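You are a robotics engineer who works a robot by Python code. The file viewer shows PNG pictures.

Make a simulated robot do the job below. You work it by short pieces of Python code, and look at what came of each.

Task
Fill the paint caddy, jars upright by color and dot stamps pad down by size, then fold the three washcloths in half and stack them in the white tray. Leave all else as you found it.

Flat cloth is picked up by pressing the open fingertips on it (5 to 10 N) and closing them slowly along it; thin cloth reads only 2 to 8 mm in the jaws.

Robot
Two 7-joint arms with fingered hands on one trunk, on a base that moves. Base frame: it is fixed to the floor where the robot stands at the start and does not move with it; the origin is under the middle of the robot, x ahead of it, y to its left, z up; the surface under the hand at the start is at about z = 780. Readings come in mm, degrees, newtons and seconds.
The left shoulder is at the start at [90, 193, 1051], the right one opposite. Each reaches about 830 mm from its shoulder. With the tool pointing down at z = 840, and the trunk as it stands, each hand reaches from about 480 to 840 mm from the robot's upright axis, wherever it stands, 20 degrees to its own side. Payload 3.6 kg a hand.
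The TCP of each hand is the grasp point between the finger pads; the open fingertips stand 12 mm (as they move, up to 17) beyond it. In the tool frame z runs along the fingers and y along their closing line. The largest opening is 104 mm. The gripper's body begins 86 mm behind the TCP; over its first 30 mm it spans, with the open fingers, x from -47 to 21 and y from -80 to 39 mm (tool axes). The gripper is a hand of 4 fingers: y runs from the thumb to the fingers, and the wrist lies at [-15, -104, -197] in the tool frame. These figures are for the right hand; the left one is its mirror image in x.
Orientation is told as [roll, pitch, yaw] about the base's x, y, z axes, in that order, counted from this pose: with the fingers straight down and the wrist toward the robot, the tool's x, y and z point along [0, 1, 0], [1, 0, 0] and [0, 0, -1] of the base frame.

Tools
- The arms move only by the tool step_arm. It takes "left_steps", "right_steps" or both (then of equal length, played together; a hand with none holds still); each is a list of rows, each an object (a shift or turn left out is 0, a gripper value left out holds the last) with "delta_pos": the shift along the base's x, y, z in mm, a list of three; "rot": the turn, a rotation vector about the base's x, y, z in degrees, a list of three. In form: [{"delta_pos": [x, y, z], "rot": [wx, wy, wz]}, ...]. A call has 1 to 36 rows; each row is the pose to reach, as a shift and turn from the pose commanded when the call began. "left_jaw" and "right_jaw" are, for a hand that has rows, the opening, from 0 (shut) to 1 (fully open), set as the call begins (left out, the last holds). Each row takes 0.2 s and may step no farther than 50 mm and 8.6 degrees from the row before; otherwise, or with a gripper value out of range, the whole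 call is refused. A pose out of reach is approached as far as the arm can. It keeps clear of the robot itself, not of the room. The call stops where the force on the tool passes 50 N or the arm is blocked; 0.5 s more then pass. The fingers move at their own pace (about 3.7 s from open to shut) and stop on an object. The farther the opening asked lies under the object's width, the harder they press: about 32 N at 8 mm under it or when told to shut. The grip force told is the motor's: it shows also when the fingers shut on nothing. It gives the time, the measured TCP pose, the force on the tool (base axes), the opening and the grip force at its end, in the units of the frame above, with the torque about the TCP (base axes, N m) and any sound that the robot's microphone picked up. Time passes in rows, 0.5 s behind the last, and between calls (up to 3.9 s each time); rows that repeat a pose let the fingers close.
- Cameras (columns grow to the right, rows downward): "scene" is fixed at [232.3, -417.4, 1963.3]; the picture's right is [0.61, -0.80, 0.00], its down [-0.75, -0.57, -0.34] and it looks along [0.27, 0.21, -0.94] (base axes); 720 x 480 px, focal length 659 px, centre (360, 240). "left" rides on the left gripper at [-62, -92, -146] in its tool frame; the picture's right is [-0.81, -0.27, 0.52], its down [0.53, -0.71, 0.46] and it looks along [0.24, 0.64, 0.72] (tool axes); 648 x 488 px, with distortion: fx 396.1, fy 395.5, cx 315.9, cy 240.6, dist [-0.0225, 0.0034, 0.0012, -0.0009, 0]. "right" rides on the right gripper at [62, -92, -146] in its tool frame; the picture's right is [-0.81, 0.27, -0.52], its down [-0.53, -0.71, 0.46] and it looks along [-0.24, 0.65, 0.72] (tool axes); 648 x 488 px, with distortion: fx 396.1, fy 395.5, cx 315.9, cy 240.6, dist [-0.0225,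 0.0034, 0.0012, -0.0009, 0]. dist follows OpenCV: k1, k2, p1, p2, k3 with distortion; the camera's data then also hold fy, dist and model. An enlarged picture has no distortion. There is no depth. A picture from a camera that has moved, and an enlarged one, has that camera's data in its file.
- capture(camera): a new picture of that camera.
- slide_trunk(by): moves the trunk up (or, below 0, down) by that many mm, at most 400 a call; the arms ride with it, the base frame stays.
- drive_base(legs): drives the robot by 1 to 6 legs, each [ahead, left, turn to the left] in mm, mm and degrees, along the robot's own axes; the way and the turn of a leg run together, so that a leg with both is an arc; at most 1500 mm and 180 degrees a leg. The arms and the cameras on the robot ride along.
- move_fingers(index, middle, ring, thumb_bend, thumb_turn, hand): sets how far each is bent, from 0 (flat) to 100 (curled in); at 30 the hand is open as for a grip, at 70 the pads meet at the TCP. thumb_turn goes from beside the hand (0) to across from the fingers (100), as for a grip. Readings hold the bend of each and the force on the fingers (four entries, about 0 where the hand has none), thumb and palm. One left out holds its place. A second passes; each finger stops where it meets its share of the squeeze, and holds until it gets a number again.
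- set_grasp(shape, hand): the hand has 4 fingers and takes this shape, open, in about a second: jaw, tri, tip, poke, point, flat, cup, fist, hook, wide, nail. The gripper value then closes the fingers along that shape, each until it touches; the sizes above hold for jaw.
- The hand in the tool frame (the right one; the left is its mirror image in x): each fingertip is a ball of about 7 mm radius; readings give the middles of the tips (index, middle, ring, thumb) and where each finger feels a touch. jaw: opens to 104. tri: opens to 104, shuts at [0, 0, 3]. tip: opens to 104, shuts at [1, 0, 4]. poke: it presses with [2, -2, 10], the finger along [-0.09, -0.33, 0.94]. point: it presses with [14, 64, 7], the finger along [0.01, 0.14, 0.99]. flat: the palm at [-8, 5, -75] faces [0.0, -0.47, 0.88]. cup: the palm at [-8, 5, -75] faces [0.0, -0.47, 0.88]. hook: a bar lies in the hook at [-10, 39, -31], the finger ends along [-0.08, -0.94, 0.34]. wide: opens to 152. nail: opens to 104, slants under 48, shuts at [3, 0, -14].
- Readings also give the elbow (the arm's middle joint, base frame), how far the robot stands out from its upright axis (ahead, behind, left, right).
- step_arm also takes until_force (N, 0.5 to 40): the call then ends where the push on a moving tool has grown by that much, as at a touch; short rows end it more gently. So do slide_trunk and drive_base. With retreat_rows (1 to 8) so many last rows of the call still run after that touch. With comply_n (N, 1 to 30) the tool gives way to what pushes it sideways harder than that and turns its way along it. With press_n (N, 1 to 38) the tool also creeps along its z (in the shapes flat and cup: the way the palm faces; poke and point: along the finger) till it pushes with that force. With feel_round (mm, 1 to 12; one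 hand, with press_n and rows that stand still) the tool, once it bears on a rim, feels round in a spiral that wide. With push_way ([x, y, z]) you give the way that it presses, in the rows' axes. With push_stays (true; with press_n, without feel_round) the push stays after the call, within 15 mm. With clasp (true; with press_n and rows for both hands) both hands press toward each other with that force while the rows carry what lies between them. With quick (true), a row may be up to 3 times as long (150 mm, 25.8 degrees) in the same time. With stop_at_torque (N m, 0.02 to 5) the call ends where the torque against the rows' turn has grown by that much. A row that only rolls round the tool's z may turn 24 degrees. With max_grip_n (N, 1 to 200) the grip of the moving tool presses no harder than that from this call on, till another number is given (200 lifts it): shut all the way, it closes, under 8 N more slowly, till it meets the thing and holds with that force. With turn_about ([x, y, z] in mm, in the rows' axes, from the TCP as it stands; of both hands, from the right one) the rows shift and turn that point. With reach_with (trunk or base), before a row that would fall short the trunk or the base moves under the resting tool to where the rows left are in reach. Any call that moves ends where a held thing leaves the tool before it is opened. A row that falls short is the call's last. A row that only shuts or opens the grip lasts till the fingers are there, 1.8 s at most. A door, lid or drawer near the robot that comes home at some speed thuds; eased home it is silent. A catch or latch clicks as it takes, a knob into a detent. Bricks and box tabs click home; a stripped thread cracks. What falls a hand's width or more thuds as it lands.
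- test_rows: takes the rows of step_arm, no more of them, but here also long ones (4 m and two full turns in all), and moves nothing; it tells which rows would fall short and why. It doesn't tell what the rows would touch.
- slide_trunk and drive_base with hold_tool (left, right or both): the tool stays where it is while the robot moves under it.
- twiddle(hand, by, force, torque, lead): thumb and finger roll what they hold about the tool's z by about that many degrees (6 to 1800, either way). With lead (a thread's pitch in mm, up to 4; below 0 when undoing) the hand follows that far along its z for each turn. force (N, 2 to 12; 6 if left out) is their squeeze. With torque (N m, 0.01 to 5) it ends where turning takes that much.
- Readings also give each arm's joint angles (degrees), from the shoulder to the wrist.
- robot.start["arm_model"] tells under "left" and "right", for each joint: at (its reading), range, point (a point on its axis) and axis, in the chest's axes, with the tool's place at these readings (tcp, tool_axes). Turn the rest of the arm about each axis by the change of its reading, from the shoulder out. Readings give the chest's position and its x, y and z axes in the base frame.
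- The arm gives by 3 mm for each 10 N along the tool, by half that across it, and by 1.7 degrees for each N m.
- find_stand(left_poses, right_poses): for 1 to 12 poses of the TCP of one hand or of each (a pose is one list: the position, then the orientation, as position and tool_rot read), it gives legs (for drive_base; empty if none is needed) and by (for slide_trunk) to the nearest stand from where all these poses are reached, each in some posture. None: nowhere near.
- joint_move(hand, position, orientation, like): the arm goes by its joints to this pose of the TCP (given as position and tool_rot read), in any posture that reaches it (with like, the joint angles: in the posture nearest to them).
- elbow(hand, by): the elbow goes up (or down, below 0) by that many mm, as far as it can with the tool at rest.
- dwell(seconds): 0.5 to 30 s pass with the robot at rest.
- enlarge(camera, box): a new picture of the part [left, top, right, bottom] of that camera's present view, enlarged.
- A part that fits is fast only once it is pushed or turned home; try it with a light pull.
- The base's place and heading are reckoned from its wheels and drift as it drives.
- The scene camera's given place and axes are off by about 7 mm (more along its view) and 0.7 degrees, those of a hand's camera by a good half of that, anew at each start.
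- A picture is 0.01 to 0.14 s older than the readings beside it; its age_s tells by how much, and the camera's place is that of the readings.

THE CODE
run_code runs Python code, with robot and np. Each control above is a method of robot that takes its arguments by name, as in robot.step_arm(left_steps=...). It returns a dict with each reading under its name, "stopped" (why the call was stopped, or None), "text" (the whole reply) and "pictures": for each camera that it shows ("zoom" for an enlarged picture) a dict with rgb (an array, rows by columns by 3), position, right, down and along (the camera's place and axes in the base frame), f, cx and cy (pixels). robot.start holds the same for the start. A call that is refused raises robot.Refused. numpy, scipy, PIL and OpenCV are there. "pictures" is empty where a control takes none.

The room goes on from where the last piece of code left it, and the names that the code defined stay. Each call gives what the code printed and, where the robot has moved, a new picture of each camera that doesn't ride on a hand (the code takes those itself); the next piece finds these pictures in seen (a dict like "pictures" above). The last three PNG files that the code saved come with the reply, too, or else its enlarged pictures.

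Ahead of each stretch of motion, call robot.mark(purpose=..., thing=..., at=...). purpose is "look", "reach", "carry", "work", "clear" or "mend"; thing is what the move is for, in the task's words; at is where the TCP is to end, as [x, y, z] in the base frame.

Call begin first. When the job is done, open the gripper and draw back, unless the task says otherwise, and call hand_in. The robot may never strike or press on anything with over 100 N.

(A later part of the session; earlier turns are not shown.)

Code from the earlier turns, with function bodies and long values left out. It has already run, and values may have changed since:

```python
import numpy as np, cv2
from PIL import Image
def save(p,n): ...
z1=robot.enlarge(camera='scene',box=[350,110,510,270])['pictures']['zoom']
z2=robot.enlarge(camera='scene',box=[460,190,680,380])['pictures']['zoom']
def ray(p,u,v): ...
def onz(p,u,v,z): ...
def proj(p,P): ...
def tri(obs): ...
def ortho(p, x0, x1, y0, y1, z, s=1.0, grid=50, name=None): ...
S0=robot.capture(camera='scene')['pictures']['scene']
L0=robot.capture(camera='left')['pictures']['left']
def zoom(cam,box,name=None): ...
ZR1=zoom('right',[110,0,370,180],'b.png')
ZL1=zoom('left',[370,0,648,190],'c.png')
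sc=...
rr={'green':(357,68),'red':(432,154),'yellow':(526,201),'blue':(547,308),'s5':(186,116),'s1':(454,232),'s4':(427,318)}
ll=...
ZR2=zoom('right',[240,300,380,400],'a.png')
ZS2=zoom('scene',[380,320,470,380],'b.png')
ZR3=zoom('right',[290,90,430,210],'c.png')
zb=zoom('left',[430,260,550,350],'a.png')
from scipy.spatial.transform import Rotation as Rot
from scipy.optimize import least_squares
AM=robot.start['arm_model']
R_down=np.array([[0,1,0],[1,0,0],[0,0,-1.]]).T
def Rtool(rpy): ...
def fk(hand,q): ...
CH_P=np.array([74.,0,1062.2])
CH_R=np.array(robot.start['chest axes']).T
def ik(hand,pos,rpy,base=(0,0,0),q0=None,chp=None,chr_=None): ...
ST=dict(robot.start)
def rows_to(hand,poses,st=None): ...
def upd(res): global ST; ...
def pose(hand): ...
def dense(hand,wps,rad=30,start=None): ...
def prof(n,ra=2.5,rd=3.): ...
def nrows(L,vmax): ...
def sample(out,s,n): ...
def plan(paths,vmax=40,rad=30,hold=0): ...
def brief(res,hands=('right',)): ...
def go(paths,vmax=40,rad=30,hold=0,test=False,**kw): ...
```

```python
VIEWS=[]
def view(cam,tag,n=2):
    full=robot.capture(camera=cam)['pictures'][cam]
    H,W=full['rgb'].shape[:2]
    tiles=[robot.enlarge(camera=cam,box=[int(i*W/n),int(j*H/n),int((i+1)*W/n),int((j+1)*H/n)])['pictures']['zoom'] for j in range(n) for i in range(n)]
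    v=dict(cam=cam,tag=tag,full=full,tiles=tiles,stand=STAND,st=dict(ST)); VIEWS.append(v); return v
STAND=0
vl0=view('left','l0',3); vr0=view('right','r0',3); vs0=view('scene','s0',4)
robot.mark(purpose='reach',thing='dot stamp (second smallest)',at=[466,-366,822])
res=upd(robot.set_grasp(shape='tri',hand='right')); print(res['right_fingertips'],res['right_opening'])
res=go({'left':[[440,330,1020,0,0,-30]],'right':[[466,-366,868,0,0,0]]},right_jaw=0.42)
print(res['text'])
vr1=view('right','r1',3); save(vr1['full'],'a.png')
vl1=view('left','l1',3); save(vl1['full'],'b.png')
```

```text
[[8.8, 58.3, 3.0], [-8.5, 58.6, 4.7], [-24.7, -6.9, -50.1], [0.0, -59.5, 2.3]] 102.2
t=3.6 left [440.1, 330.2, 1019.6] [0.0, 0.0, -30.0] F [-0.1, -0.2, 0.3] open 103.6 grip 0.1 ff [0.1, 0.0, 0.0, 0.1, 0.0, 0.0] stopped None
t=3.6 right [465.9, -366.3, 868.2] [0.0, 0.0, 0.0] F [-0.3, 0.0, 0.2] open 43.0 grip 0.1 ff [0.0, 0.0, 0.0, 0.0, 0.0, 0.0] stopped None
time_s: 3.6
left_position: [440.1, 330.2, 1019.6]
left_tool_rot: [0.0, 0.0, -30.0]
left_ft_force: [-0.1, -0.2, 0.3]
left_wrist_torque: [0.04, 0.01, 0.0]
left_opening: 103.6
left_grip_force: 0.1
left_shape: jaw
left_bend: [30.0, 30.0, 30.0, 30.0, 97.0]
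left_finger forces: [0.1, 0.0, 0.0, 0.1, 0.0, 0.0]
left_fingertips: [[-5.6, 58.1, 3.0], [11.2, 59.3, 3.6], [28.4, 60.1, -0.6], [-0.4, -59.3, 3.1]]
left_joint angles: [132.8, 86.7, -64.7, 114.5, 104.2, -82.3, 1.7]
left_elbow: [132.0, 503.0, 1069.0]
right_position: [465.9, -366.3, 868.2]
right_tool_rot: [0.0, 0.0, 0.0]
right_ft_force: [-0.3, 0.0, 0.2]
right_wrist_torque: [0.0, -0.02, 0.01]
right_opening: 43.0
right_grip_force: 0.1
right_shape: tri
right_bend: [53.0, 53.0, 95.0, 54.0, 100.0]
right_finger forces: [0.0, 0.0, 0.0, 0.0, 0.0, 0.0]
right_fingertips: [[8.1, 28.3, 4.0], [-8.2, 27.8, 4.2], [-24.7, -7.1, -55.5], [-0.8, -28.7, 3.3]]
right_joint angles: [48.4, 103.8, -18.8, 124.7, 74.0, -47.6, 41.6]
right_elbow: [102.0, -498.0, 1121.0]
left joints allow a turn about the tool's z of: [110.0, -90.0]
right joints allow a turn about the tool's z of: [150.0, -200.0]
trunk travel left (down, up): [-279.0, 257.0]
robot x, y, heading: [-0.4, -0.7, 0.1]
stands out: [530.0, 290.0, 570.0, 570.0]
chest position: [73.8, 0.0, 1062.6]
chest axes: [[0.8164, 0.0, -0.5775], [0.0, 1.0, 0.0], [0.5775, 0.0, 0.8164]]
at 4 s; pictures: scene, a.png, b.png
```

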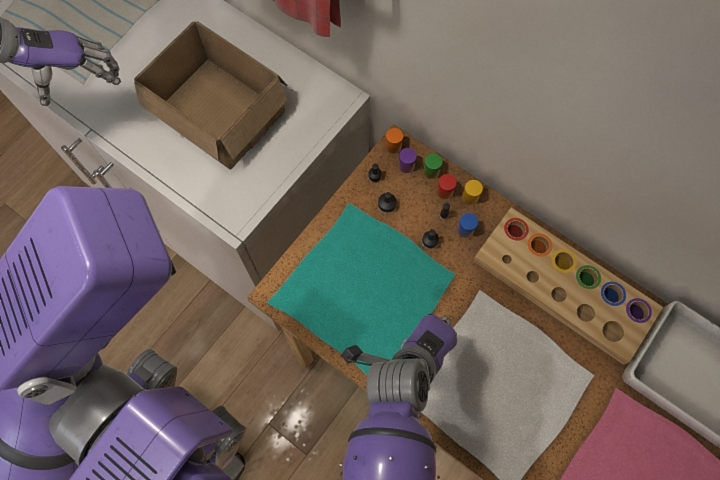

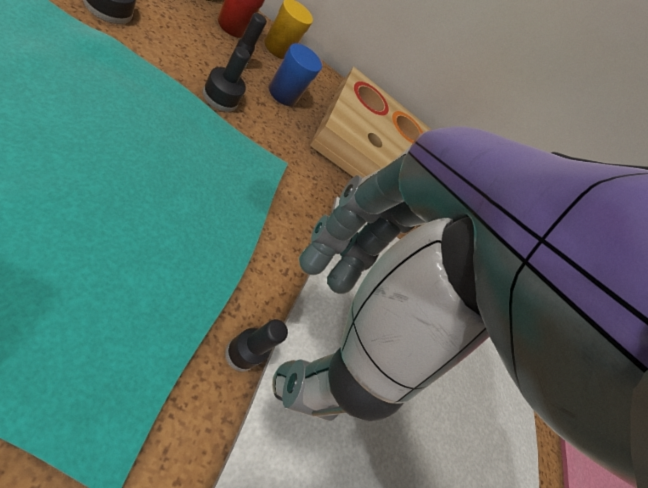

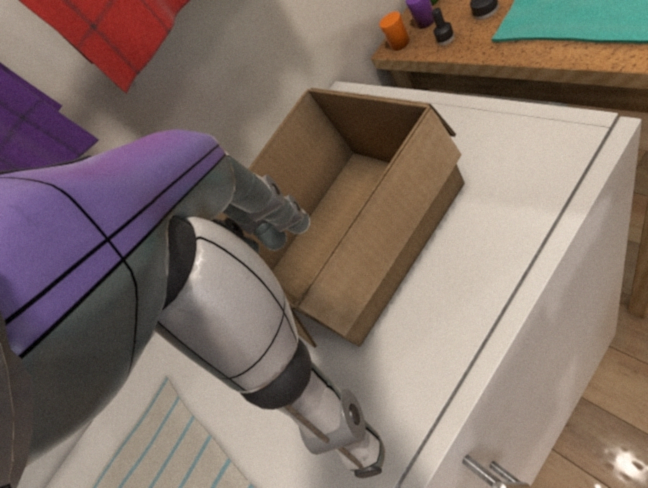

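```python
def camR(p):
    R=np.stack([p['right'],p['down'],p['along']],1).astype(float); U,_,Vt=np.linalg.svd(R); return U@Vt
def ortho_view(v,x0,x1,y0,y1,z,s,fix=None):
    H=int((x1-x0)*s);W=int((y1-y0)*s)
    xs=x1-(np.arange(H)+.5)/s; ys=y1-(np.arange(W)+.5)/s
    X,Y=np.meshgrid(xs,ys,indexing='ij'); PP=np.stack([X.ravel(),Y.ravel(),np.full(X.size,z)],1)
    im=np.zeros((H,W,3),np.uint8); ok=np.zeros((H,W),bool)
    for t in v['tiles']:
        p=fix(t,v) if fix else t
        uv=proj(p,PP).reshape(H,W,2).astype(np.float32)-PIXOFF
        front=((PP-p['position'])@np.array(p['along'])>0).reshape(H,W)
        h,w=t['rgb'].shape[:2]
        m=front&(uv[...,0]>=-.5)&(uv[...,0]<=w-.5)&(uv[...,1]>=-.5)&(uv[...,1]<=h-.5)
        if not m.any(): continue
        a=cv2.remap(cv2.GaussianBlur(t['rgb'],(0,0),0.7),uv[...,0],uv[...,1],cv2.INTER_LINEAR,borderMode=cv2.BORDER_REPLICATE)
        im[m]=a[m]; ok|=m
    return im,ok
PIXOFF=0.5
def corkmask(im):
    h=cv2.cvtColor(cv2.GaussianBlur(im,(0,0),3),cv2.COLOR_RGB2HSV)
    return (h[...,0]>=7)&(h[...,0]<=17)&(h[...,1]>110)&(h[...,2]>45)
BOX=(350,820,-700,-55); SS=2.5
def prep(v):
    im,ok=ortho_view(v,*BOX,780,SS); v['o']=im
    m=(corkmask(im)&ok).astype(np.uint8); v['m']=cv2.erode(m,np.ones((7,7),np.uint8))
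    g=np.log(cv2.cvtColor(im,cv2.COLOR_RGB2GRAY).astype(np.float32)+10)
    v['g']=cv2.GaussianBlur(g,(0,0),1.5)-cv2.GaussianBlur(g,(0,0),6)
def o2w(c,r): return np.array([BOX[1]-(r+.5)/SS,BOX[3]-(c+.5)/SS,780.])
def match(a,b,hw=22,sr=50,step=20,thr=.62):
    out=[]; H,W=a['g'].shape
    fa=cv2.boxFilter(a['m'].astype(np.float32),-1,(2*hw+1,2*hw+1)); fb=cv2.boxFilter(b['m'].astype(np.float32),-1,(2*hw+1,2*hw+1))
    for r in range(hw,H-hw,step):
        for c in range(hw,W-hw,step):
            if fa[r,c]<.97: continue
            r0,r1,c0,c1=max(0,r-hw-sr),min(H,r+hw+sr+1),max(0,c-hw-sr),min(W,c+hw+sr+1)
            if fb[r0:r1,c0:c1].max()<.9: continue
            n=cv2.matchTemplate(b['g'][r0:r1,c0:c1],a['g'][r-hw:r+hw+1,c-hw:c+hw+1],cv2.TM_CCOEFF_NORMED)
            _,mx,_,(j,i)=cv2.minMaxLoc(n)
            if mx<thr or i in(0,n.shape[0]-1) or j in(0,n.shape[1]-1): continue
            if fb[r0+i+hw,c0+j+hw]<.9: continue
            dj=.5*(n[i,j-1]-n[i,j+1])/(n[i,j-1]-2*mx+n[i,j+1]); di=.5*(n[i-1,j]-n[i+1,j])/(n[i-1,j]-2*mx+n[i+1,j])
            out.append(np.r_[o2w(c,r),o2w(c0+j+hw+dj,r0+i+hw+di),mx])
    return np.array(out).reshape(-1,7)
for v in VIEWS: prep(v)
M={}
def matchall():
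    for i,a in enumerate(VIEWS):
        for j,b in enumerate(VIEWS):
            if j>i and (i,j) not in M and 'g' in a and 'g' in b:
                m=match(a,b); M[i,j]=m
                if len(m): print(a['tag'],b['tag'],len(m),np.median(m[:,3:5]-m[:,:2],0),np.std(m[:,3:5]-m[:,:2],0))
matchall()
Image.fromarray(np.vstack([np.hstack([vr0['o'],vr1['o']]),np.hstack([vl0['o'],vs0['o']])])[::2,::2]).save('a.png')
def tool2base(hand,pts,st=None):
    st=st or ST
    return np.array(st[hand+'_position'])+np.atleast_2d(pts)@Rtool(st[hand+'_tool_rot']).T
zf=zoom('right',[210,220,410,420])
im=zf['rgb'].copy()
def circ(im,p,P,r,col=(255,255,0)):
    uv=proj(p,P)[0]; d=np.array(P)-p['position']; d/=np.linalg.norm(d)
    a=np.cross(d,[1,0,0.1]);a/=np.linalg.norm(a);b=np.cross(d,a)
    t=np.linspace(0,2*np.pi,60)[:,None]
    cv2.polylines(im,[np.round((proj(p,P+r*(np.cos(t)*a+np.sin(t)*b))-.5)*16).astype(np.int32)],True,col,1,cv2.LINE_AA,4)
for P in tool2base('right',np.array(ST['right_fingertips'])): circ(im,zf,P,7)
Image.fromarray(im).save('b.png')
```

```text
l0 r0 136 [-4.   7.2] [0.3 0.3]
l0 s0 272 [-11.   -7.2] [1.2 0.7]
l0 r1 82 [-2.8  7.7] [0.1 0.1]
l0 l1 154 [ 1.1 -3.9] [1.6 0.3]
r0 s0 261 [ -7.3 -13.7] [3.1 2. ]
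r0 r1 193 [1.2 0.2] [0.3 0.3]
r0 l1 54 [  4.7 -11.7] [0.4 0.1]
s0 r1 243 [ 8.4 12.5] [1.6 2.4]
s0 l1 134 [11.6  3.6] [1.5 1.9]
r1 l1 2 [11.4 14.5] [6.7 2.1]
at 4 s; pictures: a.png, b.png
```

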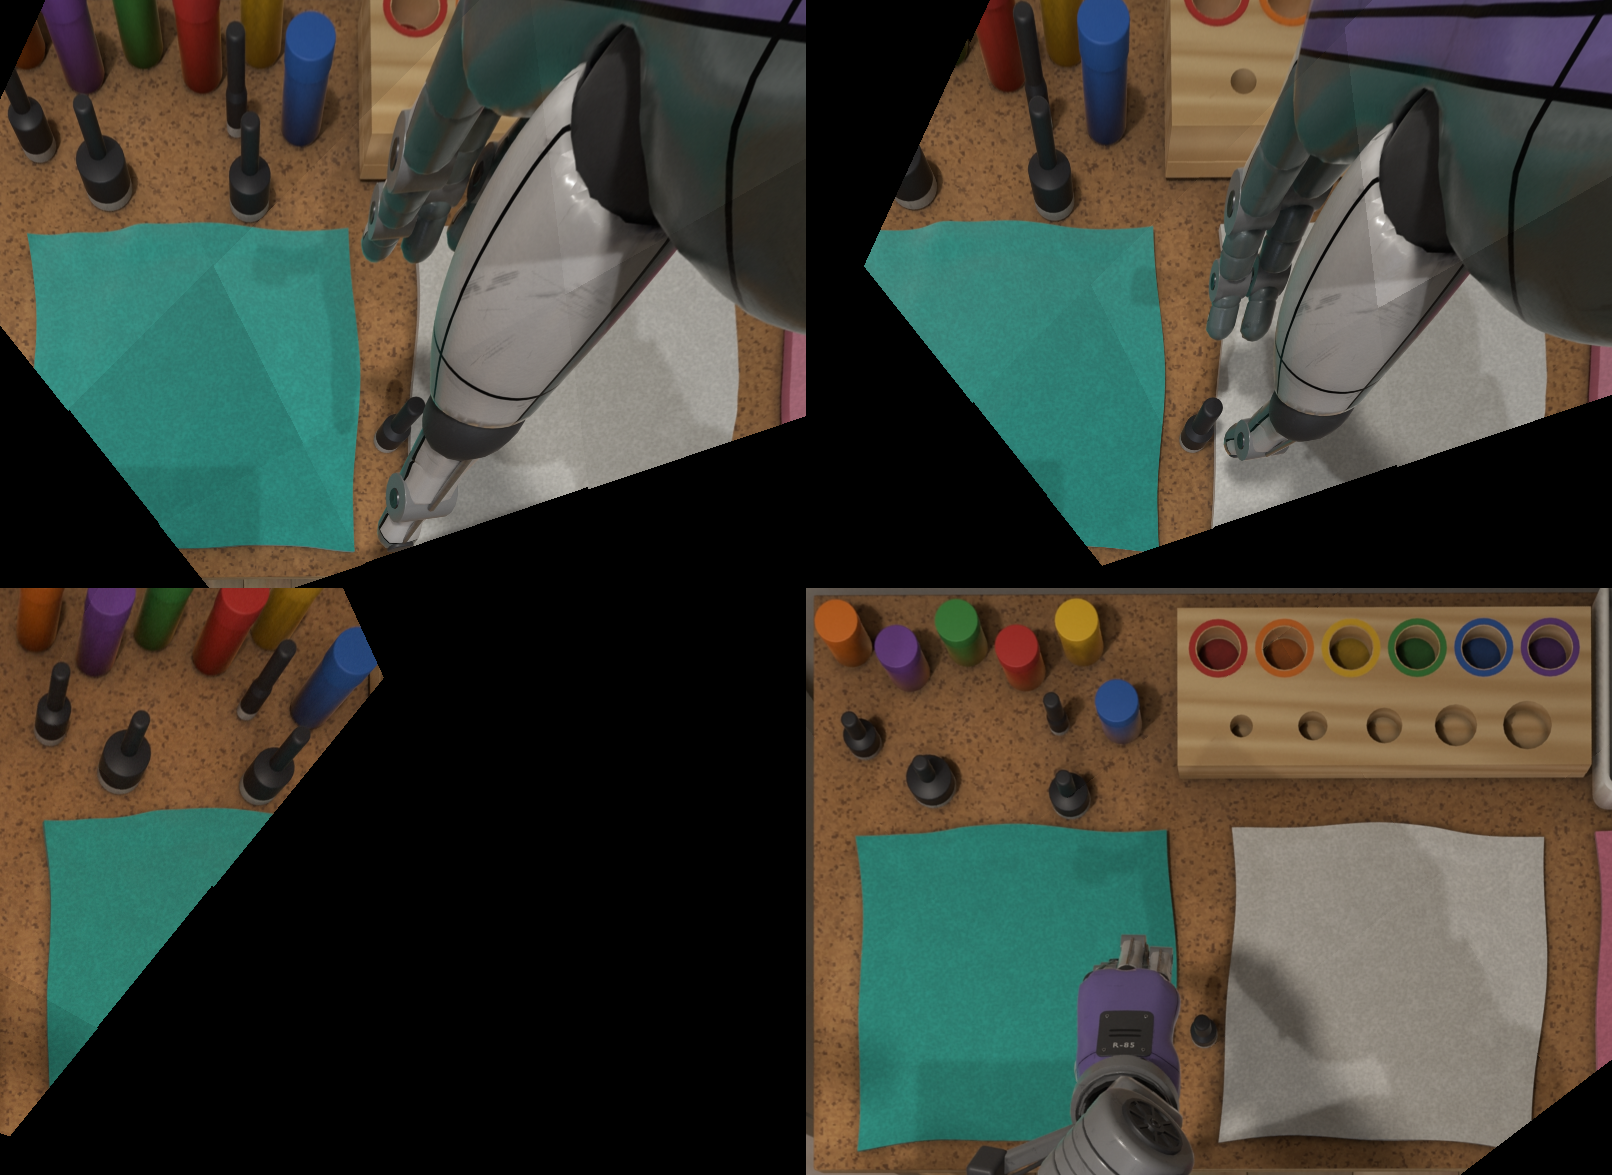

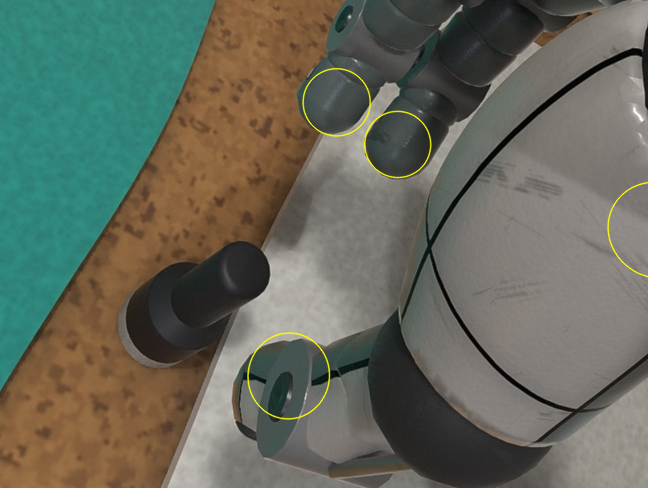

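```python
CAMS=['scene','left','right']
TIPOBS=[]  # (picture, cam, base point, pixel)
tp=tool2base('right',np.array(ST['right_fingertips']))
TIPOBS+= [(zf,'right',tp[0],(333,99)),(zf,'right',tp[1],(396,145))]
EXTRA=[]
CAL=dict(cam={c:np.zeros(6) for c in CAMS},zt=780.,view={},stand={0:np.zeros(3)})
STC={0:np.zeros(2)}
def standT(cal,k):
    s=cal['stand'].get(k,np.zeros(3)); R=Rot.from_euler('z',s[2],degrees=True).as_matrix(); c=np.array([600,-350,0.])
    return R,c-R@c+np.r_[s[:2],0]
def corr(p,cam,cal,vi=None,stand=None):
    R=camR(p); c=cal['cam'][cam].copy()
    if vi is not None: c=c+cal['view'].get(vi,0)
    R2=R@Rot.from_rotvec(c[:3],degrees=True).as_matrix(); t=np.array(p['position'])+R@c[3:]
    if stand is not None and cam!='scene':
        Rs,ts=standT(cal,stand); R2=Rs@R2; t=Rs@t+ts
    return R2,t
def fixp(p,cam,vi=None,stand=None,cal=None):
    R,t=corr(p,cam,cal or CAL,vi,stand); q=dict(p); q.update(position=t,right=R[:,0],down=R[:,1],along=R[:,2]); return q
def solve(verbose=True):
    vis=[i for i,v in enumerate(VIEWS) if v['cam']!='scene' and 'g' in v]; stands=sorted({VIEWS[i]['stand'] for i in vis}-{0})
    data=[]
    for (i,j),m in M.items():
        if len(m)<8: continue
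        d=m[:,3:5]-m[:,:2]; m=m[np.linalg.norm(d-np.median(d,0),axis=1)<8]
        if len(m)>60: m=m[np.linspace(0,len(m)-1,60).astype(int)]
        ds=[]
        for k,P in((i,m[:,:3]),(j,m[:,3:6])):
            p=VIEWS[k]['full']; ds.append((P-p['position'])@camR(p))
        data.append((i,j,*ds))
    def unpack(x):
        cal=dict(cam={c:x[6*k:6*k+6] for k,c in enumerate(CAMS)},zt=x[18],view={},stand={0:np.zeros(3)}); o=19
        for i in vis: cal['view'][i]=x[o:o+6]; o+=6
        for s in stands: cal['stand'][s]=x[o:o+3]; o+=3
        return cal
    sig=np.r_[[.5]*3,[5,5,8],[.3]*3,[3,3,4],[.3]*3,[3,3,4],3,np.tile([.06]*3+[.4]*3,len(vis)),np.tile([15,15,2],len(stands))]
    x0=np.zeros(len(sig)); x0[18]=780
    def f(x,split=False):
        cal=unpack(x); C={}
        for k,v in enumerate(VIEWS): C[k]=corr(v['full'],v['cam'],cal,k,v['stand'])
        r=[]
        for i,j,da,db in data:
            Q=[]
            for k,d in((i,da),(j,db)):
                R,t=C[k]; w=d@R.T; Q.append(t[:2]+w[:,:2]*((cal['zt']-t[2])/w[:,2])[:,None])
            r.append((Q[0]-Q[1]).ravel()/.4)
        if split: return r
        for p,cam,P,uv in TIPOBS:
            q=fixp(p,cam,cal=cal); r.append((proj(q,P)[0]-uv)/q['f']*np.linalg.norm(P-q['position'])/.8)
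        for e in EXTRA: r.append(e(cal))
        r.append((x-x0)/sig); return np.concatenate(r)
    s=least_squares(f,x0,x_scale=sig,loss='soft_l1',f_scale=2); CAL.update(unpack(s.x))
    sd=np.sqrt(np.diag(np.linalg.inv(s.jac.T@s.jac)))
    if verbose:
        for k,c in enumerate(CAMS): print(c,np.round(CAL['cam'][c],2).tolist(),'sd',np.round(sd[6*k:6*k+6],2).tolist())
        print('zt',CAL['zt'],sd[18],'stands',{k:np.round(v,2).tolist() for k,v in CAL['stand'].items()},'rms',np.std(np.concatenate(f(s.x,True)))*.4)
solve()
def FS(p): return fixp(p,'scene')
def FR(p,vi=None,stand=None): return fixp(p,'right',vi,stand)
def FL(p,vi=None,stand=None): return fixp(p,'left',vi,stand)
print('s2',*tri([(FR(ZR2,1),376,222),(FS(ZS2),323,228),(FR(zf,3),243,269)]))
OBJ={}
for k in sc:
    o=[(FS(z1),*sc[k]),(FL(ZL1,0),*ll[k])]+([(FR(ZR1,1),*rr[k])] if k in rr else [])
    OBJ[k]=tri(o)[0]; print(k,*tri(o))
print('red hole',tri([(FR(ZR3,1),414,213),(FS(z2),224,98)]))
```

```text
scene [0.43, -0.26, -0.15, 2.58, -2.22, -0.08] sd [0.1, 0.14, 0.11, 2.99, 2.2, 2.55]
left [-0.03, -0.06, 0.18, -0.51, 2.13, 0.57] sd [0.08, 0.08, 0.1, 1.41, 0.86, 1.72]
right [0.15, 0.43, 0.14, -0.7, 1.01, 4.23] sd [0.08, 0.08, 0.09, 0.63, 0.64, 2.05]
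zt 780.9875898230214 1.5543189302345408 stands {0: [0.0, 0.0, 0.0]} rms 0.4026921349972985
s2 [ 470.3 -364.9  829.2] [array([-1.4,  1. ]), array([-0.1,  0.9]), array([ 1. , -1.6])]
orange [778.3 -81.9 828.3] [array([0.3, 1.1]), array([-1.4, -0.1])]
purple [ 758.8 -128.   828.4] [array([0.2, 0.8]), array([-1.1, -0.2])]
green [ 779.  -173.8  827. ] [array([-0.7,  1.3]), array([-2.5,  0.4]), array([2. , 0.8])]
red [ 759.5 -220.6  827.6] [array([0.1, 1.1]), array([-1.4,  0.4]), array([ 0.5, -0.4])]
yellow [ 779.8 -266.4  827.4] [array([0.2, 1. ]), array([-1.2,  1.4]), array([ 1.1, -1.1])]
blue [ 717.5 -297.4  827.6] [array([0.3, 0.5]), array([-0.2,  1. ]), array([ 0.3, -1.1])]
s3 [702.5 -92.4 830.7] [array([0.1, 0.7]), array([-0.9, -0.2])]
s5 [ 668.5 -146.9  830.6] [array([-0.1,  0.9]), array([-1.4,  0.6]), array([ 1.2, -0.4])]
s1 [ 717.6 -247.7  829.8] [array([-0.2,  1. ]), array([-1.8,  1.9]), array([ 2.1, -0.9])]
s4 [ 658.1 -257.2  829.9] [array([-0. ,  0.6]), array([-0.9,  2.4]), array([ 2. , -1.4])]
red hole (array([ 766.6, -375.2,  810.8]), [array([-0.5, -0.8]), array([0.2, 0.3])])
at 4 s; pictures: none, as the robot has not moved
```

```python
def fixv(t,v): return fixp(t,v['cam'],VIEWS.index(v) if any(v is w for w in VIEWS) else None,v['stand'])
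def vidx(v): return [i for i,w in enumerate(VIEWS) if w is v][0]
def fixv(t,v): return fixp(t,v['cam'],vidx(v),v['stand'])
def drawcirc(im,p,C,r,col=(255,255,0)):
    t=np.linspace(0,2*np.pi,60)[:,None]
    P=np.array(C)+r*(np.cos(t)*np.array([1,0,0])+np.sin(t)*np.array([0,1,0]))
    cv2.polylines(im,[np.round((proj(p,P)-.5)*16).astype(np.int32)],True,col,1,cv2.LINE_AA,4)
ZC=[zoom('scene',b) for b in ([480,205,600,285],[490,245,610,325],[550,250,670,330],[550,285,670,365])]
def fitcircle(p,c0,r0,z,band=2.5,ang=(0,360),sign=0,show=None):
    # edge fit of a horizontal circle at height z
    img=cv2.GaussianBlur(p['rgb'].astype(np.float32),(0,0),0.8); c=np.array(c0[:2],float); r=r0
    for it in range(3):
        th=np.radians(np.arange(ang[0],ang[1],4.)); rs=r+np.arange(-band,band+.01,.05)
        P=np.stack([c[0]+np.outer(np.cos(th),rs),c[1]+np.outer(np.sin(th),rs),np.full((len(th),len(rs)),z)],-1)
        uv=(proj(p,P.reshape(-1,3))-.5).reshape(len(th),len(rs),2).astype(np.float32)
        v=cv2.remap(img,uv[...,0],uv[...,1],cv2.INTER_LINEAR,borderMode=cv2.BORDER_REPLICATE)
        g=v[:,4:]-v[:,:-4]; g=np.linalg.norm(g,axis=2) if sign==0 else sign*g.sum(2)
        k=g.argmax(1); e=P[np.arange(len(th)),k+2,:2]; w=np.sqrt(np.maximum(g.max(1),0)/max(g.max(),1e-6))
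        s=least_squares(lambda x:w*(np.linalg.norm(e-x[:2],axis=1)-x[2]),np.r_[c,r],loss='cauchy',f_scale=.15)
        c,r=s.x[:2],s.x[2]; band=max(band*.6,.8)
    return np.r_[c,z],r,np.median(np.abs(s.fun))
ims=[z['rgb'].copy() for z in ZC]
HOLE={}
def best(P): 
    d=[np.max(np.abs(proj(FS(z),P)[0]-[360,240])/[360,240]) for z in ZC]; return int(np.argmin(d))
for k,uv in dict(red=(224,98),orange=(284,138),yellow=(345,179),green=(406,220),blue=(470,262),purple=(534,304)).items():
    c=onz(FS(z2),*uv,811); b=best(c); C,r_,e=fitcircle(FS(ZC[b]),c,22.5,811,2); HOLE[k]=C; print(k,C,round(r_,2),round(e,2)); drawcirc(ims[b],FS(ZC[b]),C,r_)
    C,r_,e=fitcircle(FS(ZC[b]),C,16.5,811,1.5); print('     in',C,round(r_,2),round(e,2)); drawcirc(ims[b],FS(ZC[b]),C,r_)
for k,uv,r0 in (('s1',(200,174),8.5),('s2',(265,218),11),('s3',(332,264),13.5),('s4',(400,310),16),('s5',(469,357),18.5)):
    c=onz(FS(z2),*uv,811); b=best(c); C,r_,e=fitcircle(FS(ZC[b]),c,r0,811,1.5); HOLE[k]=C; print(k,C,round(r_,2),round(e,2)); drawcirc(ims[b],FS(ZC[b]),C,r_)
Image.fromarray(np.vstack([np.hstack(ims[:2]),np.hstack(ims[2:])])).save('a.png')
ZJ=[zoom('scene',b) for b in ([355,120,475,200],[410,160,530,240],[360,175,480,255])]
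for k in ['orange','purple','green','red','yellow','blue']:
    p=FS(ZJ[0] if k in('orange','purple','green') else ZJ[1]); C,r_,e=fitcircle(p,OBJ[k],16,827.7,2,ang=(-90,110)); print(k,C,round(r_,2),round(e,2))
im=zf['rgb'].copy(); p=FR(zf,3)
for z,r_ in ((781,9.5),(785,9.5),(801,9.5),(801,5.5),(828,5.5)): drawcirc(im,p,[470.3,-364.9,z],r_)
Image.fromarray(im).save('b.png')
```

```text
red [ 766.4 -375.7  811. ] 22.96 0.04
     in [ 766.7 -376.   811. ] 17.3 0.09
orange [ 766.6 -427.6  811. ] 22.98 0.04
     in [ 766.5 -427.6  811. ] 16.95 0.06
yellow [ 766.8 -479.4  811. ] 22.97 0.06
     in [ 766.7 -479.4  811. ] 16.94 0.04
green [ 767.1 -531.2  811. ] 22.95 0.04
     in [ 767.4 -531.5  811. ] 17.31 0.09
blue [ 767.3 -583.   811. ] 22.94 0.04
     in [ 767.7 -583.3  811. ] 17.32 0.09
purple [ 767.6 -634.7  811. ] 22.95 0.04
     in [ 767.9 -634.9  811. ] 17.31 0.08
s1 [ 705.6 -394.1  811. ] 8.93 0.04
s2 [ 705.9 -449.9  811. ] 11.41 0.03
s3 [ 706.2 -505.7  811. ] 13.88 0.04
s4 [ 706.4 -561.5  811. ] 16.34 0.03
s5 [ 706.7 -617.2  811. ] 18.8 0.05
orange [779.6 -81.4 827.7] 16.61 0.05
purple [ 760.1 -127.8  827.7] 16.52 0.06
green [ 780.1 -174.3  827.7] 16.54 0.05
red [ 760.4 -220.7  827.7] 16.49 0.06
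yellow [ 780.3 -267.1  827.7] 16.69 0.06
blue [ 718.1 -298.3  827.7] 16.65 0.03
at 4 s; pictures: a.png, b.png
```

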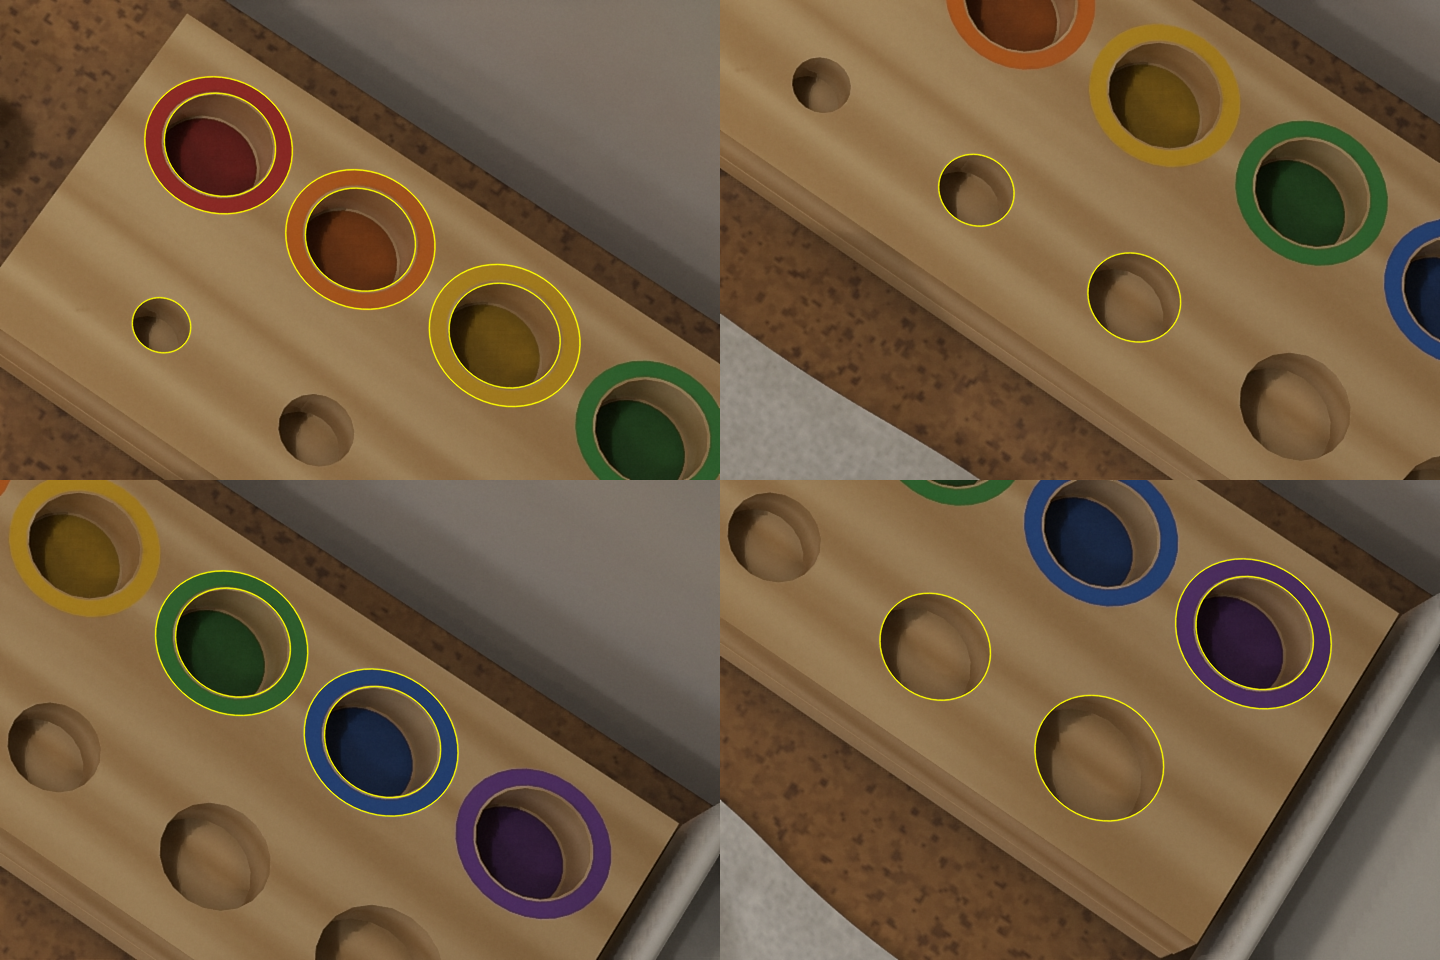

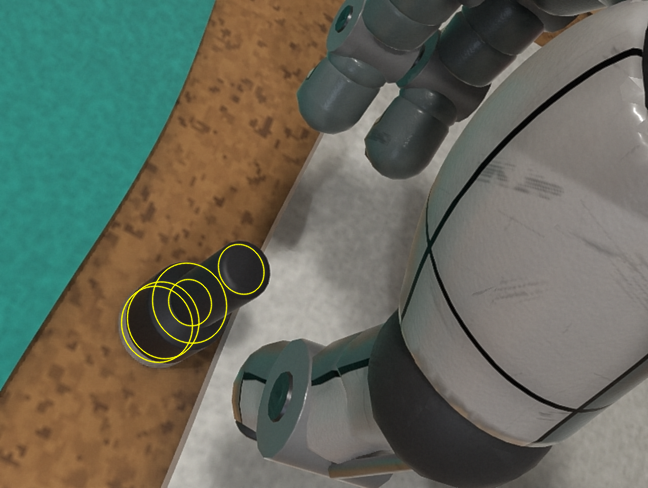

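```python
robot.mark(purpose='reach',thing='dot stamp (second smallest)',at=[469,-365,823])
res=go({'right':[[468.8,-364.9,845,0,0,0],[468.8,-364.9,823,0,0,0]]},vmax=18,right_jaw=0.28)
def grip(hand,jaw,n=1,**kw):
    res=upd(robot.step_arm(**{hand+'_steps':[dict(delta_pos=[0,0,0])]*n,hand+'_jaw':jaw},**kw)); brief(res,[hand]); return res
za=zoom('right',[230,230,400,400],'a.png')
res=grip('right',0.0,max_grip_n=10)
print(res['right_fingertips'])
zb=zoom('right',[230,230,400,400],'b.png')
```

```text
t=4.9 right [468.9, -364.4, 822.6] [0.0, 0.0, 0.1] F [0.0, 0.0, 0.3] open 28.0 grip 0.0 ff [0.0, 0.0, 0.0, 0.0, 0.1, 0.0] stopped None
t=6.8 right [468.9, -364.5, 822.7] [-0.1, 0.0, 0.1] F [0.1, 0.2, 0.4] open 4.5 grip 8.1 ff [5.3, 2.5, 0.1, 0.0, 5.6, 0.1] stopped None
  > right_touch: [[7.6, 8.4, 4.3], [-4.6, 3.6, 3.2], -, [0.2, -3.2, 3.3]]
[[9.1, 11.6, 4.3], [-9.3, 4.1, 3.0], [-25.4, -6.6, -60.5], [0.1, -9.3, 2.3]]
at 7 s; pictures: scene, a.png, b.png
```

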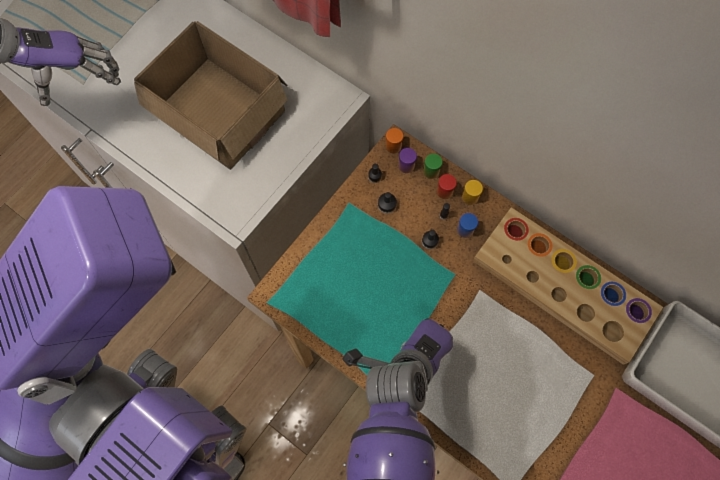

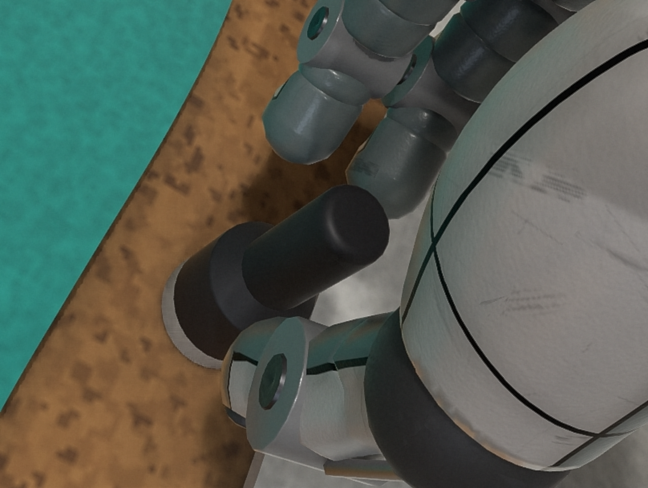

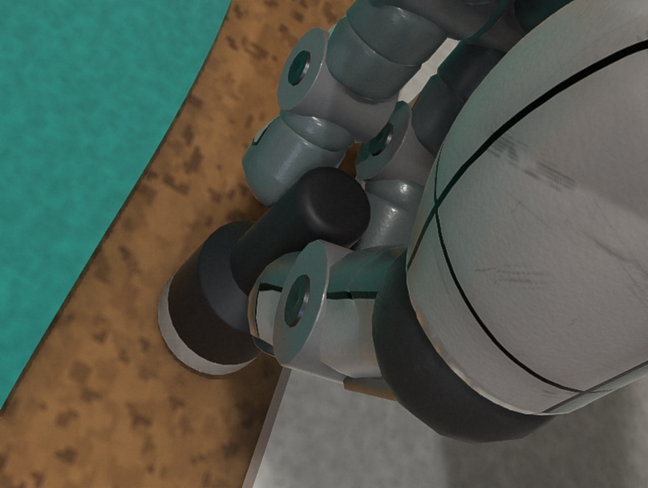

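```python
def frame(a):
    a=a/np.linalg.norm(a); u=np.cross([0,1,0],a); u/=np.linalg.norm(u); return u,np.cross(a,u),a
def contour(p,B,a,parts):
    # parts: ('c',h,r,a0,a1) arc, angles measured from the side facing the camera; ('s',h0,h1,r,side) silhouette line
    u,v,a=frame(a); w=p['position']-B; w=w-a*(w@a); D=np.linalg.norm(w); w/=D; n=np.cross(a,w); P=[];N=[];I=[]
    for k,q in enumerate(parts):
        if q[0]=='c':
            th=np.radians(np.arange(q[3],q[4],5.))[:,None]; d=np.cos(th)*w+np.sin(th)*n
            P.append(B+a*q[1]+q[2]*d); N.append(-np.sin(th)*w+np.cos(th)*n)
        else:
            th=q[4]*np.arccos(q[3]/D); hs=np.linspace(q[1],q[2],12)[:,None]
            P.append(B+a*hs+q[3]*(np.cos(th)*w+np.sin(th)*n)); N.append(np.tile(a,(12,1)))
        I+= [k]*len(P[-1])
    P=np.vstack(P);N=np.vstack(N); uv=proj(p,P); t=proj(p,P+.1*N)-uv; t/=np.linalg.norm(t,axis=1)[:,None]
    return uv,np.stack([t[:,1],-t[:,0]],1),np.array(I)
def fitmodel(p,model,x0,sig,bands=(14,8,4,3),extra=None):
    img=cv2.GaussianBlur(np.log(p['rgb'].astype(np.float32)+15),(0,0),1.0); x=np.array(x0,float); x0=np.array(x0,float); sig=np.array(sig,float)
    for b in bands:
        uv,n,_=contour(p,*model(x)); ss=np.arange(-b-1,b+1.01,.25)
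        Q=(uv[:,None]+ss[None,:,None]*n[:,None]-.5).astype(np.float32)
        v=cv2.remap(img,Q[...,0],Q[...,1],cv2.INTER_LINEAR,borderMode=cv2.BORDER_REPLICATE)
        g=np.linalg.norm(v[:,8:]-v[:,:-8],axis=2); k=g.argmax(1); E=uv+ss[k+4][:,None]*n; w=np.clip(g.max(1)/.12,0,1)*((k>0)&(k<g.shape[1]-1))
        def f(x):
            r=[w*((contour(p,*model(x))[0]-E)*n).sum(1),(x-x0)/sig]
            if extra: r.append(extra(x))
            return np.concatenate(r)
        s=least_squares(f,x,loss='cauchy',f_scale=max(1,b/5),x_scale=sig); x=s.x
    im=p['rgb'].copy(); uv=contour(p,*model(x))[0]
    for q in uv: cv2.circle(im,tuple(np.round((q-.5)*16).astype(int)),16,(255,255,0),-1,cv2.LINE_AA,4)
    return x,np.median(np.abs(s.fun[:len(uv)])),im
def m0(x):
    bx,by,r,hp,hh,rh,ht=x
    return np.array([bx,by,781.]),np.array([0,0,1.]),[('c',0,r,-85,30),('c',hp,r,-85,30),('s',5,15,r,-1),('c',hh,r,-170,-100),('s',28,42,rh,-1),('s',28,42,rh,1),('c',ht,rh-.7,120,240)]
x,e,ia=fitmodel(FR(za),m0,[470.3,-364.9,10,4,19,6,48.3],[2,2,.5,1,3,.5,2]); print(np.round(x,2).tolist(),e)
Image.fromarray(ia).save('a.png')
```

```text
[473.05, -367.0, 10.64, 0.01, 14.73, 6.73, 45.01] 0.23133830416669388
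at 7 s; pictures: a.png
```

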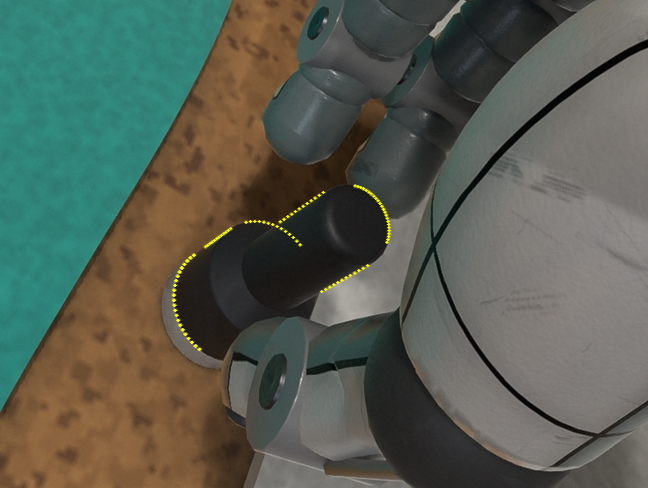

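```python
def fitmulti(ps,model,x0,sig,bands=(5,4,3,3),extra=None,xinit=None):
    imgs=[cv2.GaussianBlur(np.log(p['rgb'].astype(np.float32)+15),(0,0),1.0) for p in ps]
    x0=np.array(x0,float); x=x0.copy() if xinit is None else np.array(xinit,float); sig=np.array(sig,float)
    for b in bands:
        D=[]
        for i,(p,img) in enumerate(zip(ps,imgs)):
            uv,n,_=contour(p,*model(x,i)); ss=np.arange(-b-1,b+1.01,.25)
            Q=(uv[:,None]+ss[None,:,None]*n[:,None]-.5).astype(np.float32)
            v=cv2.remap(img,Q[...,0],Q[...,1],cv2.INTER_LINEAR,borderMode=cv2.BORDER_REPLICATE)
            g=np.linalg.norm(v[:,8:]-v[:,:-8],axis=2); k=g.argmax(1); E=uv+ss[k+4][:,None]*n
            h_,w_=img.shape[:2]
            w=np.clip(g.max(1)/.12,0,1)*((k>0)&(k<g.shape[1]-1))*(E[:,0]>2)*(E[:,0]<w_-2)*(E[:,1]>2)*(E[:,1]<h_-2)
            D.append((E,n,w))
        def f(x):
            r=[w*((contour(p,*model(x,i))[0]-E)*n).sum(1) for i,(p,(E,n,w)) in enumerate(zip(ps,D))]+[(x-x0)/sig]
            if extra: r.append(extra(x))
            return np.concatenate(r)
        s=least_squares(f,x,loss='cauchy',f_scale=max(1,b/5),x_scale=sig); x=s.x
    ims=[]
    for i,p in enumerate(ps):
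        im=p['rgb'].copy()
        for q in contour(p,*model(x,i))[0]: cv2.circle(im,tuple(np.round((q-.5)*16).astype(int)),16,(255,255,0),-1,cv2.LINE_AA,4)
        ims.append(im)
    return x,np.mean(np.abs(s.fun[:sum(len(d[0]) for d in D)])),ims
def sheet(ims,name,cols=2):
    h=max(i.shape[0] for i in ims); w=max(i.shape[1] for i in ims); rows=(len(ims)+cols-1)//cols
    out=np.zeros((h*rows,w*min(cols,len(ims)),3),np.uint8)
    for k,i in enumerate(ims): out[k//cols*h:k//cols*h+i.shape[0],k%cols*w:k%cols*w+i.shape[1]]=i
    Image.fromarray(out).save(name)
def m0(x,i):
    bx,by,r,hp,hh,rh,ht=x
    return np.array([bx,by,781.]),np.array([0,0,1.]),[('c',0,r,-60,20),('c',hp,r,-85,30),('s',6,14,r,-1),('c',hh,r,-125,-95),('s',30,42,rh,-1),('s',32,42,rh,1),('c',ht,rh-1,140,220)]
x,e,ims=fitmulti([FR(za),FR(zf,3),FR(ZR2,1),FS(ZS2)],m0,[470.3,-364.9,10,4,18,6,48.3],[2,2,.5,1,3,.5,2]); print(np.round(x,2).tolist(),e)
sheet(ims,'a.png')
```

```text
[470.11, -365.17, 10.41, 5.32, 19.35, 6.44, 49.5] 0.6965424065338368
at 7 s; pictures: a.png
```

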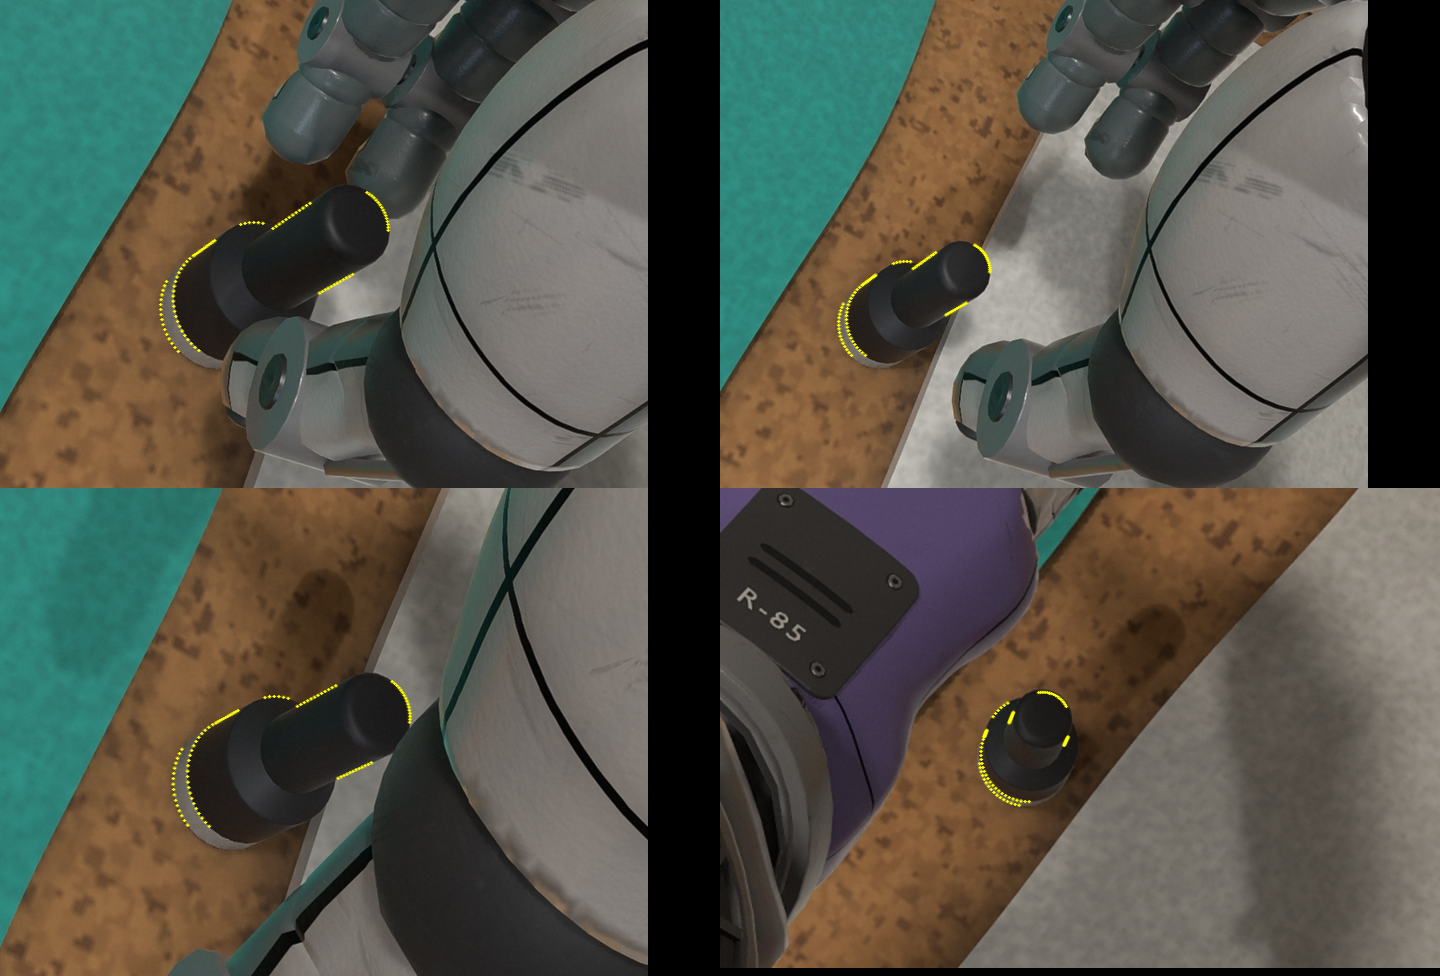

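```python
RAD=dict(s1=7.9,s2=10.4,s3=12.9,s4=15.4,s5=17.8)
def held_model(name,st=None):
    st=st or ST; T=np.array(st['right_position']); Rt=Rtool(st['right_tool_rot'])
    if name in RAD:
        r=RAD[name]; parts=[('c',0,r,-60,45),('c',5.3,r,-85,55),('s',6,14,r,-1),('c',19.35,r,-118,-95),('s',26,42,6.44,-1),('c',49.5,5.44,130,250)]
    else: parts=JARPARTS
    def m(x,i=0):
        gx,gy,tx,ty,h=x   # axis at tool z=3.5; lean (deg) of the top toward tool x,y; grip height
        a=np.array([np.tan(np.radians(tx)),np.tan(np.radians(ty)),-1]); a/=np.linalg.norm(a)
        return T+Rt@(np.array([gx,gy,3.5])-a*h),Rt@a,parts
    return m
def held_fit(name,p,h0,g0=(0,1.5),t0=(0,0),gs=1.5,bands=(16,10,5,3,3)):
    m=held_model(name); best=None
    for dt in ((0,0),(4,4),(-4,4),(4,-4),(-4,-4)):
        x0=[*g0,*t0,h0]
        x,e,ims=fitmulti([p],m,x0,[gs,gs,8,8,.3],bands,xinit=np.array(x0)+[0,0,*dt,0])
        sc_=edge_score(p,*m(x))
        if best is None or sc_>best[0]: best=(sc_,x,e,ims)
    return best[1:]
def edge_score(p,B,a,parts):
    img=cv2.GaussianBlur(np.log(p['rgb'].astype(np.float32)+15),(0,0),1.0); uv,n,_=contour(p,B,a,parts)
    Q=(uv[:,None]+np.array([-1.2,1.2])[None,:,None]*n[:,None]-.5).astype(np.float32)
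    v=cv2.remap(img,Q[...,0],Q[...,1],cv2.INTER_LINEAR,borderMode=cv2.BORDER_REPLICATE)
    return np.mean(np.minimum(np.linalg.norm(v[:,0]-v[:,1],axis=1),.35))
x,e,ims0=held_fit('s2',FR(zb),38.2,(2.3,2.9),(3,3)); print(np.round(x,2),e, held_model('s2')(x)[0])
robot.mark(purpose='carry',thing='dot stamp (second smallest)',at=[706,-450,838])
print(robot.test_rows(right_steps=rows_to('right',[[480,-360,870,0,0,0],[606,-250,872,0,0,0]]))['text'])
Image.fromarray(ims0[0]).save('a.png')
```

```text
[ 2.7  2.2  5.2  3.3 38.1] 0.2935049438335681 [ 468.9 -365.3  781.3]
every row is in reach
right fingertips at the last pose, as now bent (base frame): [[618.0, -241.0, 868.0], [610.0, -259.0, 869.0], [599.0, -275.0, 933.0], [597.0, -250.0, 870.0]]
at 7 s; pictures: scene, a.png
```

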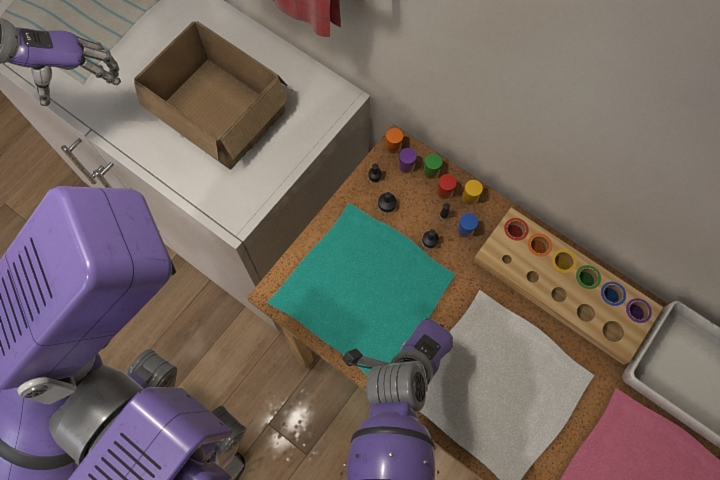

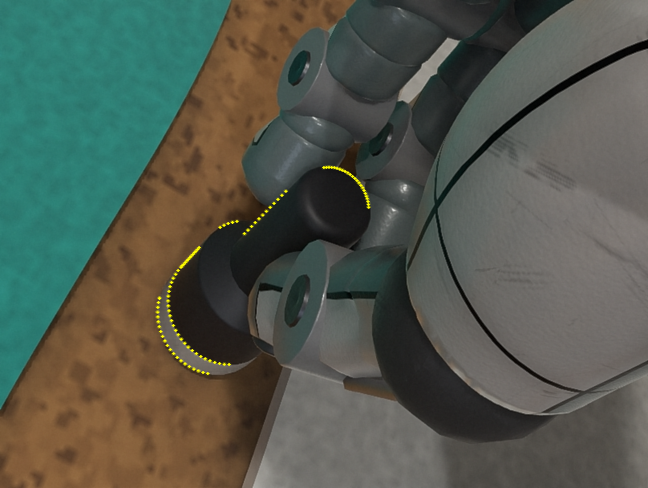

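```python
za_=zoom('scene',[0,250,345,480])
im=za_['rgb'].copy(); p=FS(za_)
for x in (0,100,200,300,400):
    uv=proj(p,[[x,-300,0],[x,400,0]]); cv2.line(im,tuple(uv[0].astype(int)),tuple(uv[1].astype(int)),(255,255,0),1); cv2.putText(im,str(x),tuple(proj(p,[x,200,0])[0].astype(int)),0,.5,(255,255,0),1)
for y in (-200,0,200):
    uv=proj(p,[[0,y,0],[400,y,0]]); cv2.line(im,tuple(uv[0].astype(int)),tuple(uv[1].astype(int)),(0,255,255),1)
Image.fromarray(cv2.resize(im,None,fx=1.6,fy=1.6)).save('a.png')
print(onz(FS(S0),308,367,0),onz(FS(S0),316,358,0), onz(FS(S0),247,300,781))
```

```text
[394.9 -93.4   0. ] [430.1 -95.5   0. ] [358.7 -55.1 781. ]
at 7 s; pictures: a.png
```

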